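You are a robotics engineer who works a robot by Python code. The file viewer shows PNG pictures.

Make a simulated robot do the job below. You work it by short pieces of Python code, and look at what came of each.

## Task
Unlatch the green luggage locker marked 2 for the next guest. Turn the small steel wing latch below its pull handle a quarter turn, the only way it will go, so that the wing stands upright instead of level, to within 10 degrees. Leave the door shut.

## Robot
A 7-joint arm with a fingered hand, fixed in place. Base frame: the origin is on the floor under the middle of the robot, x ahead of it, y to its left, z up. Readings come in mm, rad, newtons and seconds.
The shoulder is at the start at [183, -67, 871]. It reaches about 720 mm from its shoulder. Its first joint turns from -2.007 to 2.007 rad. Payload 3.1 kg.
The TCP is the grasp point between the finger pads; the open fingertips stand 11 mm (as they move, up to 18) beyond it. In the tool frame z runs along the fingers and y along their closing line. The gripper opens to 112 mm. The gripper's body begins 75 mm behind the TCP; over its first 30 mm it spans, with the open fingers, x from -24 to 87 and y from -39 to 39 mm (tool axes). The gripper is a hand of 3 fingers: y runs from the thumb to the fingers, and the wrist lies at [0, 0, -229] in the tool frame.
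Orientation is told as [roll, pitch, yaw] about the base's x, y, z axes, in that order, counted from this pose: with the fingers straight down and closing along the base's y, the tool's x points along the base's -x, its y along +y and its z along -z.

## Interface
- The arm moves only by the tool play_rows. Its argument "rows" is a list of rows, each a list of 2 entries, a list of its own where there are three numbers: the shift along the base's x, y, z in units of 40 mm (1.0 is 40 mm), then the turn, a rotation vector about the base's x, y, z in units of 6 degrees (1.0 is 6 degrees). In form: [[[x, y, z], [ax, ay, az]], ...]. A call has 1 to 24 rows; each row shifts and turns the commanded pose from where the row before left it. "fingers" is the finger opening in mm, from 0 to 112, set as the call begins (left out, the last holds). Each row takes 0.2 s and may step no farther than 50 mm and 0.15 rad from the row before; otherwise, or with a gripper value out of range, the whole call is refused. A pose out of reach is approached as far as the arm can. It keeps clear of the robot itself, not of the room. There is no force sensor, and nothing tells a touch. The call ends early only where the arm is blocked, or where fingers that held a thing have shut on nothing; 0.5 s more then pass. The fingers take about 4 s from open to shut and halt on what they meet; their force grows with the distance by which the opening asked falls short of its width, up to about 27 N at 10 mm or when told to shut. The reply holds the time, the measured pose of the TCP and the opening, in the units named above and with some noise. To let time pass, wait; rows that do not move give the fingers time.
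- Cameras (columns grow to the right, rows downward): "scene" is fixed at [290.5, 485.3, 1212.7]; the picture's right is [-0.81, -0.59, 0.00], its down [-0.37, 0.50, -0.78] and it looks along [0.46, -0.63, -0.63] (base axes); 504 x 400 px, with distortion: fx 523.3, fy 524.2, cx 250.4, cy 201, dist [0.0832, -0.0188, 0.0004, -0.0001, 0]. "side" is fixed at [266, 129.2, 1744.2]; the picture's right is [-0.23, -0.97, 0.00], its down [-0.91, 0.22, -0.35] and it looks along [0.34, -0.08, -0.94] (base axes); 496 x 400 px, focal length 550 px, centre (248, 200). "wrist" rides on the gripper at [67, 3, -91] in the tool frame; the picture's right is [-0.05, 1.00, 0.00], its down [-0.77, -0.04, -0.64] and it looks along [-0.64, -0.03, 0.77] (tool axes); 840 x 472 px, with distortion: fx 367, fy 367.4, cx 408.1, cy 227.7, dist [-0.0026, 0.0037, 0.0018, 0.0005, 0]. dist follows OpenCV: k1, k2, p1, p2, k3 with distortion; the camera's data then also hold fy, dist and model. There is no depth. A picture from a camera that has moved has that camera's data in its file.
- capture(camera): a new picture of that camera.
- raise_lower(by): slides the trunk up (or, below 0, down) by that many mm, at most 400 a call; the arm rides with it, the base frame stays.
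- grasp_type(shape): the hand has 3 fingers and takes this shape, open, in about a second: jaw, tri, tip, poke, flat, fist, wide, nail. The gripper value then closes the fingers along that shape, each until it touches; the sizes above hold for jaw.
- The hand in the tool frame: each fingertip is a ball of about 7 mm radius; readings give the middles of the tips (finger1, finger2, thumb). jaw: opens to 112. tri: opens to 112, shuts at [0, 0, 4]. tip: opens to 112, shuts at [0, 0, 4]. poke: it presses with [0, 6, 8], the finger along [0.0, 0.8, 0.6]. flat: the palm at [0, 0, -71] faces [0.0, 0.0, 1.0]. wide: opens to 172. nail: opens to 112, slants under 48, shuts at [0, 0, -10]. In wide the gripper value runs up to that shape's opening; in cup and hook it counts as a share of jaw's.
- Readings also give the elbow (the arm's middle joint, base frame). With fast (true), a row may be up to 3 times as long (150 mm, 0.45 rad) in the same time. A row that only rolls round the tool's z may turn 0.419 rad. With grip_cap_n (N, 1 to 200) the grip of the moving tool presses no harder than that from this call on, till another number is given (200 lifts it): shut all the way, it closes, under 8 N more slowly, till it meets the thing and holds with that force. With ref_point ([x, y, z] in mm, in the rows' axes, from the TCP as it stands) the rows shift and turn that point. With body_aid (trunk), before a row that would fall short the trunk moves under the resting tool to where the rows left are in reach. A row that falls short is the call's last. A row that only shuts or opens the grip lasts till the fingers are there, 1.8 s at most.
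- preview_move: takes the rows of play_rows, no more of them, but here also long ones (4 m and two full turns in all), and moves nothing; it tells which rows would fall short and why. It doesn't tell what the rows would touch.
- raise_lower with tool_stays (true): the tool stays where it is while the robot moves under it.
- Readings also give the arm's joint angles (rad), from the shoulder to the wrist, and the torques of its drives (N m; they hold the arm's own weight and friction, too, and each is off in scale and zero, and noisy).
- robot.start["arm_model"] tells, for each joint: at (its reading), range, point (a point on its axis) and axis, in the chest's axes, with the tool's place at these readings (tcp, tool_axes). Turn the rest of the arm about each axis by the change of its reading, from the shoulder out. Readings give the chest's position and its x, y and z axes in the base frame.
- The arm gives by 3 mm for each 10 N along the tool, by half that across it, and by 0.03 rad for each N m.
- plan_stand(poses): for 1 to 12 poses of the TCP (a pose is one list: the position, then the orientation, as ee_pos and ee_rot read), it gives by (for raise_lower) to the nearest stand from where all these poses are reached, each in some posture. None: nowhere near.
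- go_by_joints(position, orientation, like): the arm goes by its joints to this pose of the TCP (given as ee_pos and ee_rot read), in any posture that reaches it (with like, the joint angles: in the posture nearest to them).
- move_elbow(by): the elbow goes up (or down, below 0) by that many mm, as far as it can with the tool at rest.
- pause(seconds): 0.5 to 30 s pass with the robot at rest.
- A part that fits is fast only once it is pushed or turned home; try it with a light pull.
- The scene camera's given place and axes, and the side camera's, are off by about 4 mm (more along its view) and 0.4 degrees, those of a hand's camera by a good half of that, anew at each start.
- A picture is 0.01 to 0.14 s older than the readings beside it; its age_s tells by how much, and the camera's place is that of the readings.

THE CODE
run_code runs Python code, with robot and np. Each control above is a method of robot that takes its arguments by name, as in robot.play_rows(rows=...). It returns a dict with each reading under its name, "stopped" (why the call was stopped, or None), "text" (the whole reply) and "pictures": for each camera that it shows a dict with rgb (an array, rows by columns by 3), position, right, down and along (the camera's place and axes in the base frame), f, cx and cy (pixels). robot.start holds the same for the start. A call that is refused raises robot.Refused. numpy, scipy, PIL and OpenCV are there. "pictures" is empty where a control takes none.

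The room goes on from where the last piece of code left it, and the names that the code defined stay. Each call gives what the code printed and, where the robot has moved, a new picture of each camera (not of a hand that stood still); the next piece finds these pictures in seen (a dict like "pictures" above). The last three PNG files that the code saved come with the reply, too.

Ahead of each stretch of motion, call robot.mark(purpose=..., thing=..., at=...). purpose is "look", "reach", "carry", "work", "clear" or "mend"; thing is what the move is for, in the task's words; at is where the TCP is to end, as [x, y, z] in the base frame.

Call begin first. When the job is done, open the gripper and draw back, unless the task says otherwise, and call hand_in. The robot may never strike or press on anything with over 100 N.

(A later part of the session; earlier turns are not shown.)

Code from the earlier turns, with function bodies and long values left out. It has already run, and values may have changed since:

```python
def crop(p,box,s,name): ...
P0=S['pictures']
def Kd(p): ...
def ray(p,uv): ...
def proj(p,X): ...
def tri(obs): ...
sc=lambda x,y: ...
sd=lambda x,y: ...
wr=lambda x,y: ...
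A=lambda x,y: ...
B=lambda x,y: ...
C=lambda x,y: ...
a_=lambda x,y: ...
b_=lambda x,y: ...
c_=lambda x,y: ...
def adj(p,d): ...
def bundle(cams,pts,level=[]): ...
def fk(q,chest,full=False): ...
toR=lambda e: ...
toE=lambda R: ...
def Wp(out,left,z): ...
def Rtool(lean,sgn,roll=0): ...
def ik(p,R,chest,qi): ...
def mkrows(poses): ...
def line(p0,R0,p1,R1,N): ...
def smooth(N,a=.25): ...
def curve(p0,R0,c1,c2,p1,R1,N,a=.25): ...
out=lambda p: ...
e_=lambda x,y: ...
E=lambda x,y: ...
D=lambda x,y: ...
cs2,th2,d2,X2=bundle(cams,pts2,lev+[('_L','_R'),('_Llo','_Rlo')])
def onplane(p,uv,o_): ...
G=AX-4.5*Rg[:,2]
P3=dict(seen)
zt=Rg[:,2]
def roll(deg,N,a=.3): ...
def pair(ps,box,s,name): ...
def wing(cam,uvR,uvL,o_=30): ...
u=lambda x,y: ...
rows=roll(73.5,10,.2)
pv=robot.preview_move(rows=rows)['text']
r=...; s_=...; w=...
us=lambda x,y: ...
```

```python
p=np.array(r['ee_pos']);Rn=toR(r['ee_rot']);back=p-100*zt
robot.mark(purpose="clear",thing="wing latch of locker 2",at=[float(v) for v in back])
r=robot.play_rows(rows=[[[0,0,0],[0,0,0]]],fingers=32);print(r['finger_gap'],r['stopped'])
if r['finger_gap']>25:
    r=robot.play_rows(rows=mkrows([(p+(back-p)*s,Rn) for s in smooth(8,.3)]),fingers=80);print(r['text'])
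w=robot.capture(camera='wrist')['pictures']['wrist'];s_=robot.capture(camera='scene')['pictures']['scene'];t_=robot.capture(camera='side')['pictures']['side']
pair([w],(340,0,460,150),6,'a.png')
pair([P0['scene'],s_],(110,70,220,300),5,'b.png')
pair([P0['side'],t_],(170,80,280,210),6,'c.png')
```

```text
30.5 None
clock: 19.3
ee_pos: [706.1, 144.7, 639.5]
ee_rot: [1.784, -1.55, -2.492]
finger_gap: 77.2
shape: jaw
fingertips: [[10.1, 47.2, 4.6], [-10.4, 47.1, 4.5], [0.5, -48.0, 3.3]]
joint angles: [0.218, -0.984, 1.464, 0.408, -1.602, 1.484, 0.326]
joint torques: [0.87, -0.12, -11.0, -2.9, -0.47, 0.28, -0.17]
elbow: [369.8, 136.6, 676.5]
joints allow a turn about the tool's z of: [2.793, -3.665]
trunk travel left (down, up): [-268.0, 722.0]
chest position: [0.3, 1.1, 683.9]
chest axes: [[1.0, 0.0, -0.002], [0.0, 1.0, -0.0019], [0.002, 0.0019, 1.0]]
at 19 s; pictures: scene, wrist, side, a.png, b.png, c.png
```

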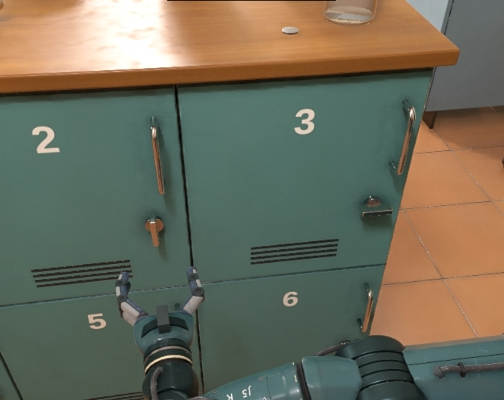

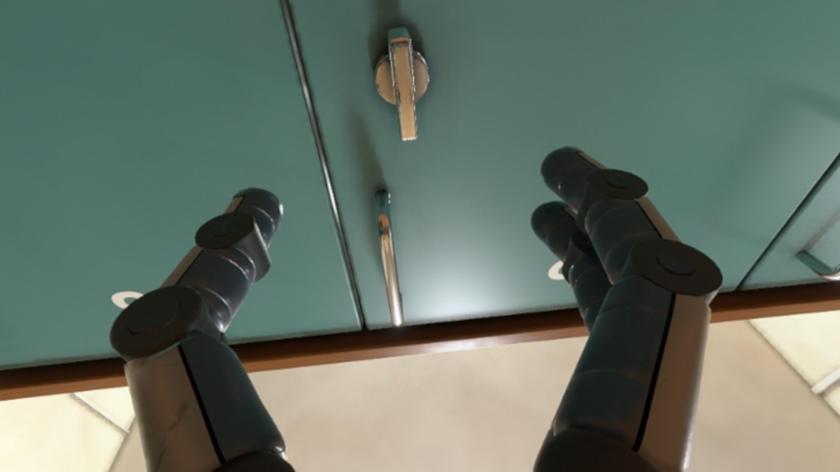

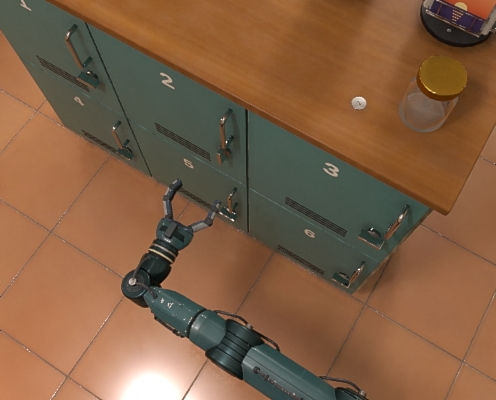

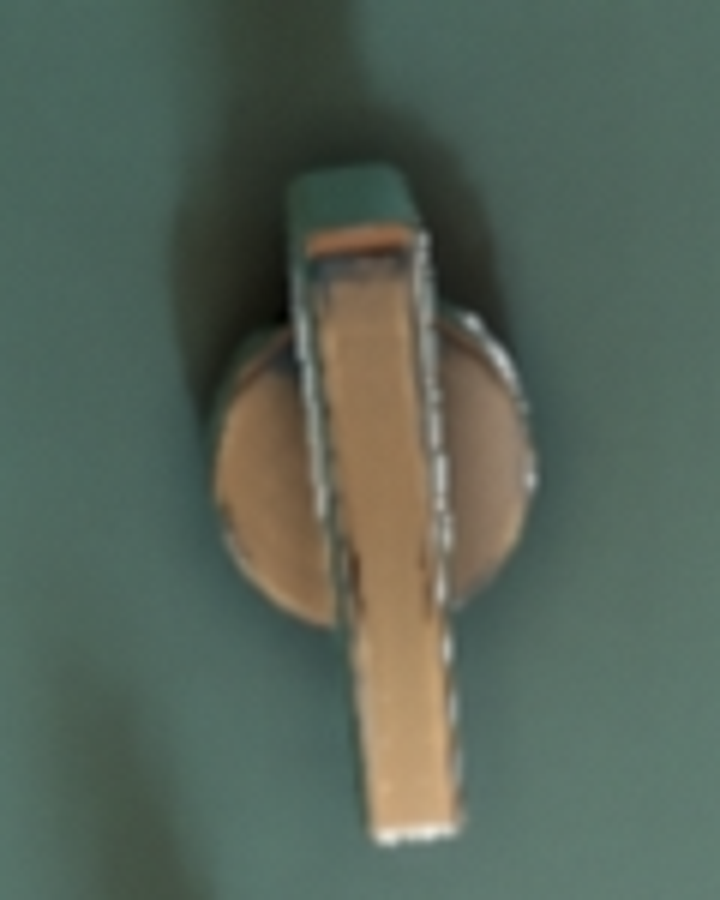

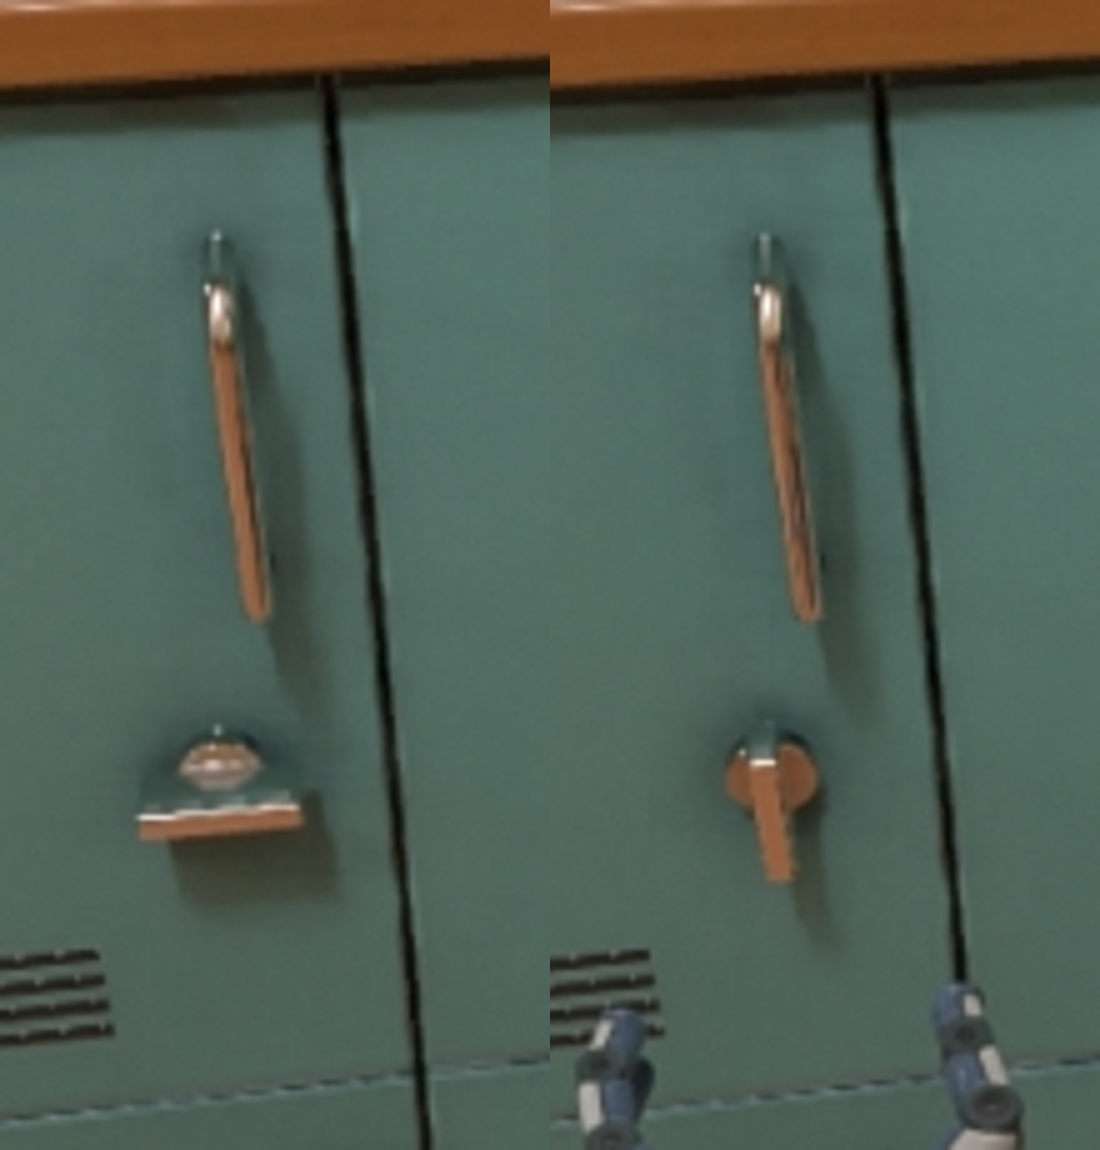

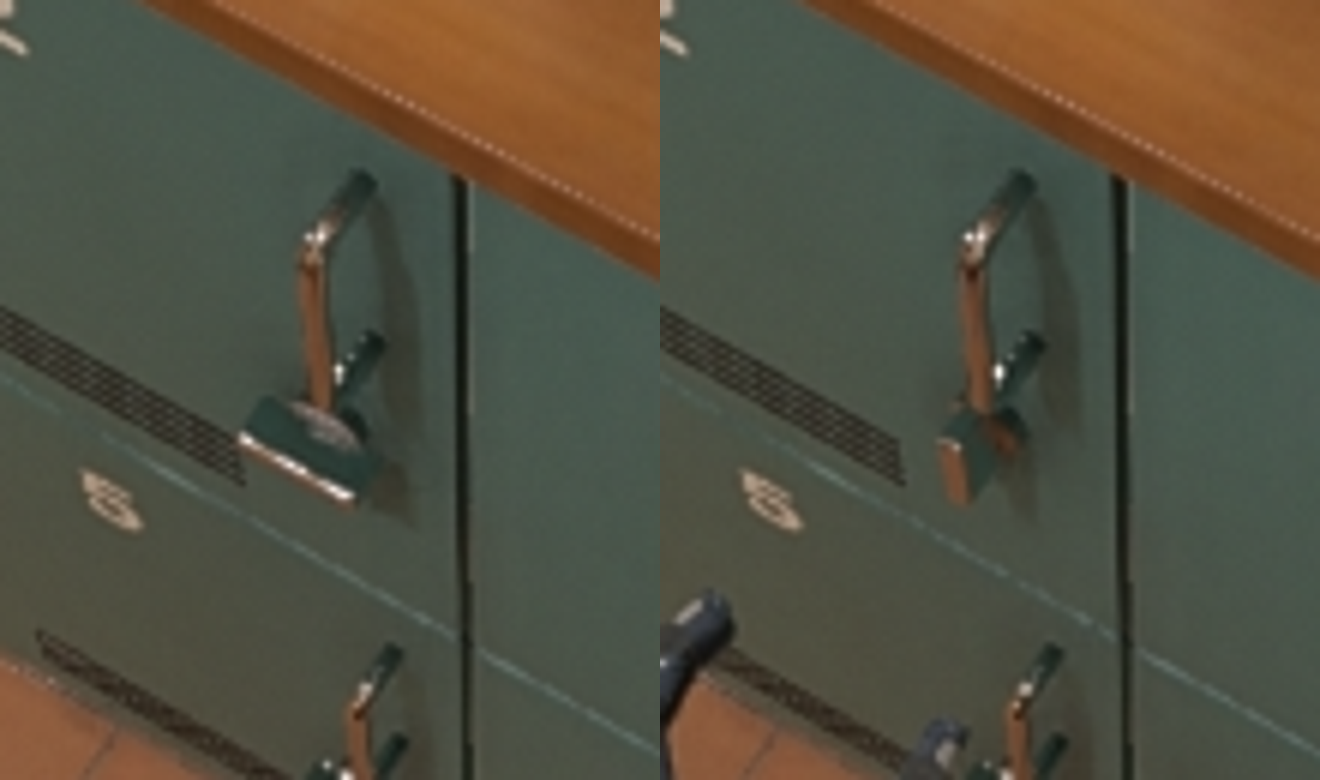

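```python
f=lambda x,y:(340+x/6-.5,y/6-.5)
print(wing(w,f(362,238),f(415,838)))
```

```text
{'cw': np.float64(89.2), 'len': np.float64(50.9), 'left': np.float64(607.4), 'z': np.float64(641.0)}
at 19 s; pictures: none, as the robot has not moved
```

Request:
hand_in()

```text
Handed in.
```

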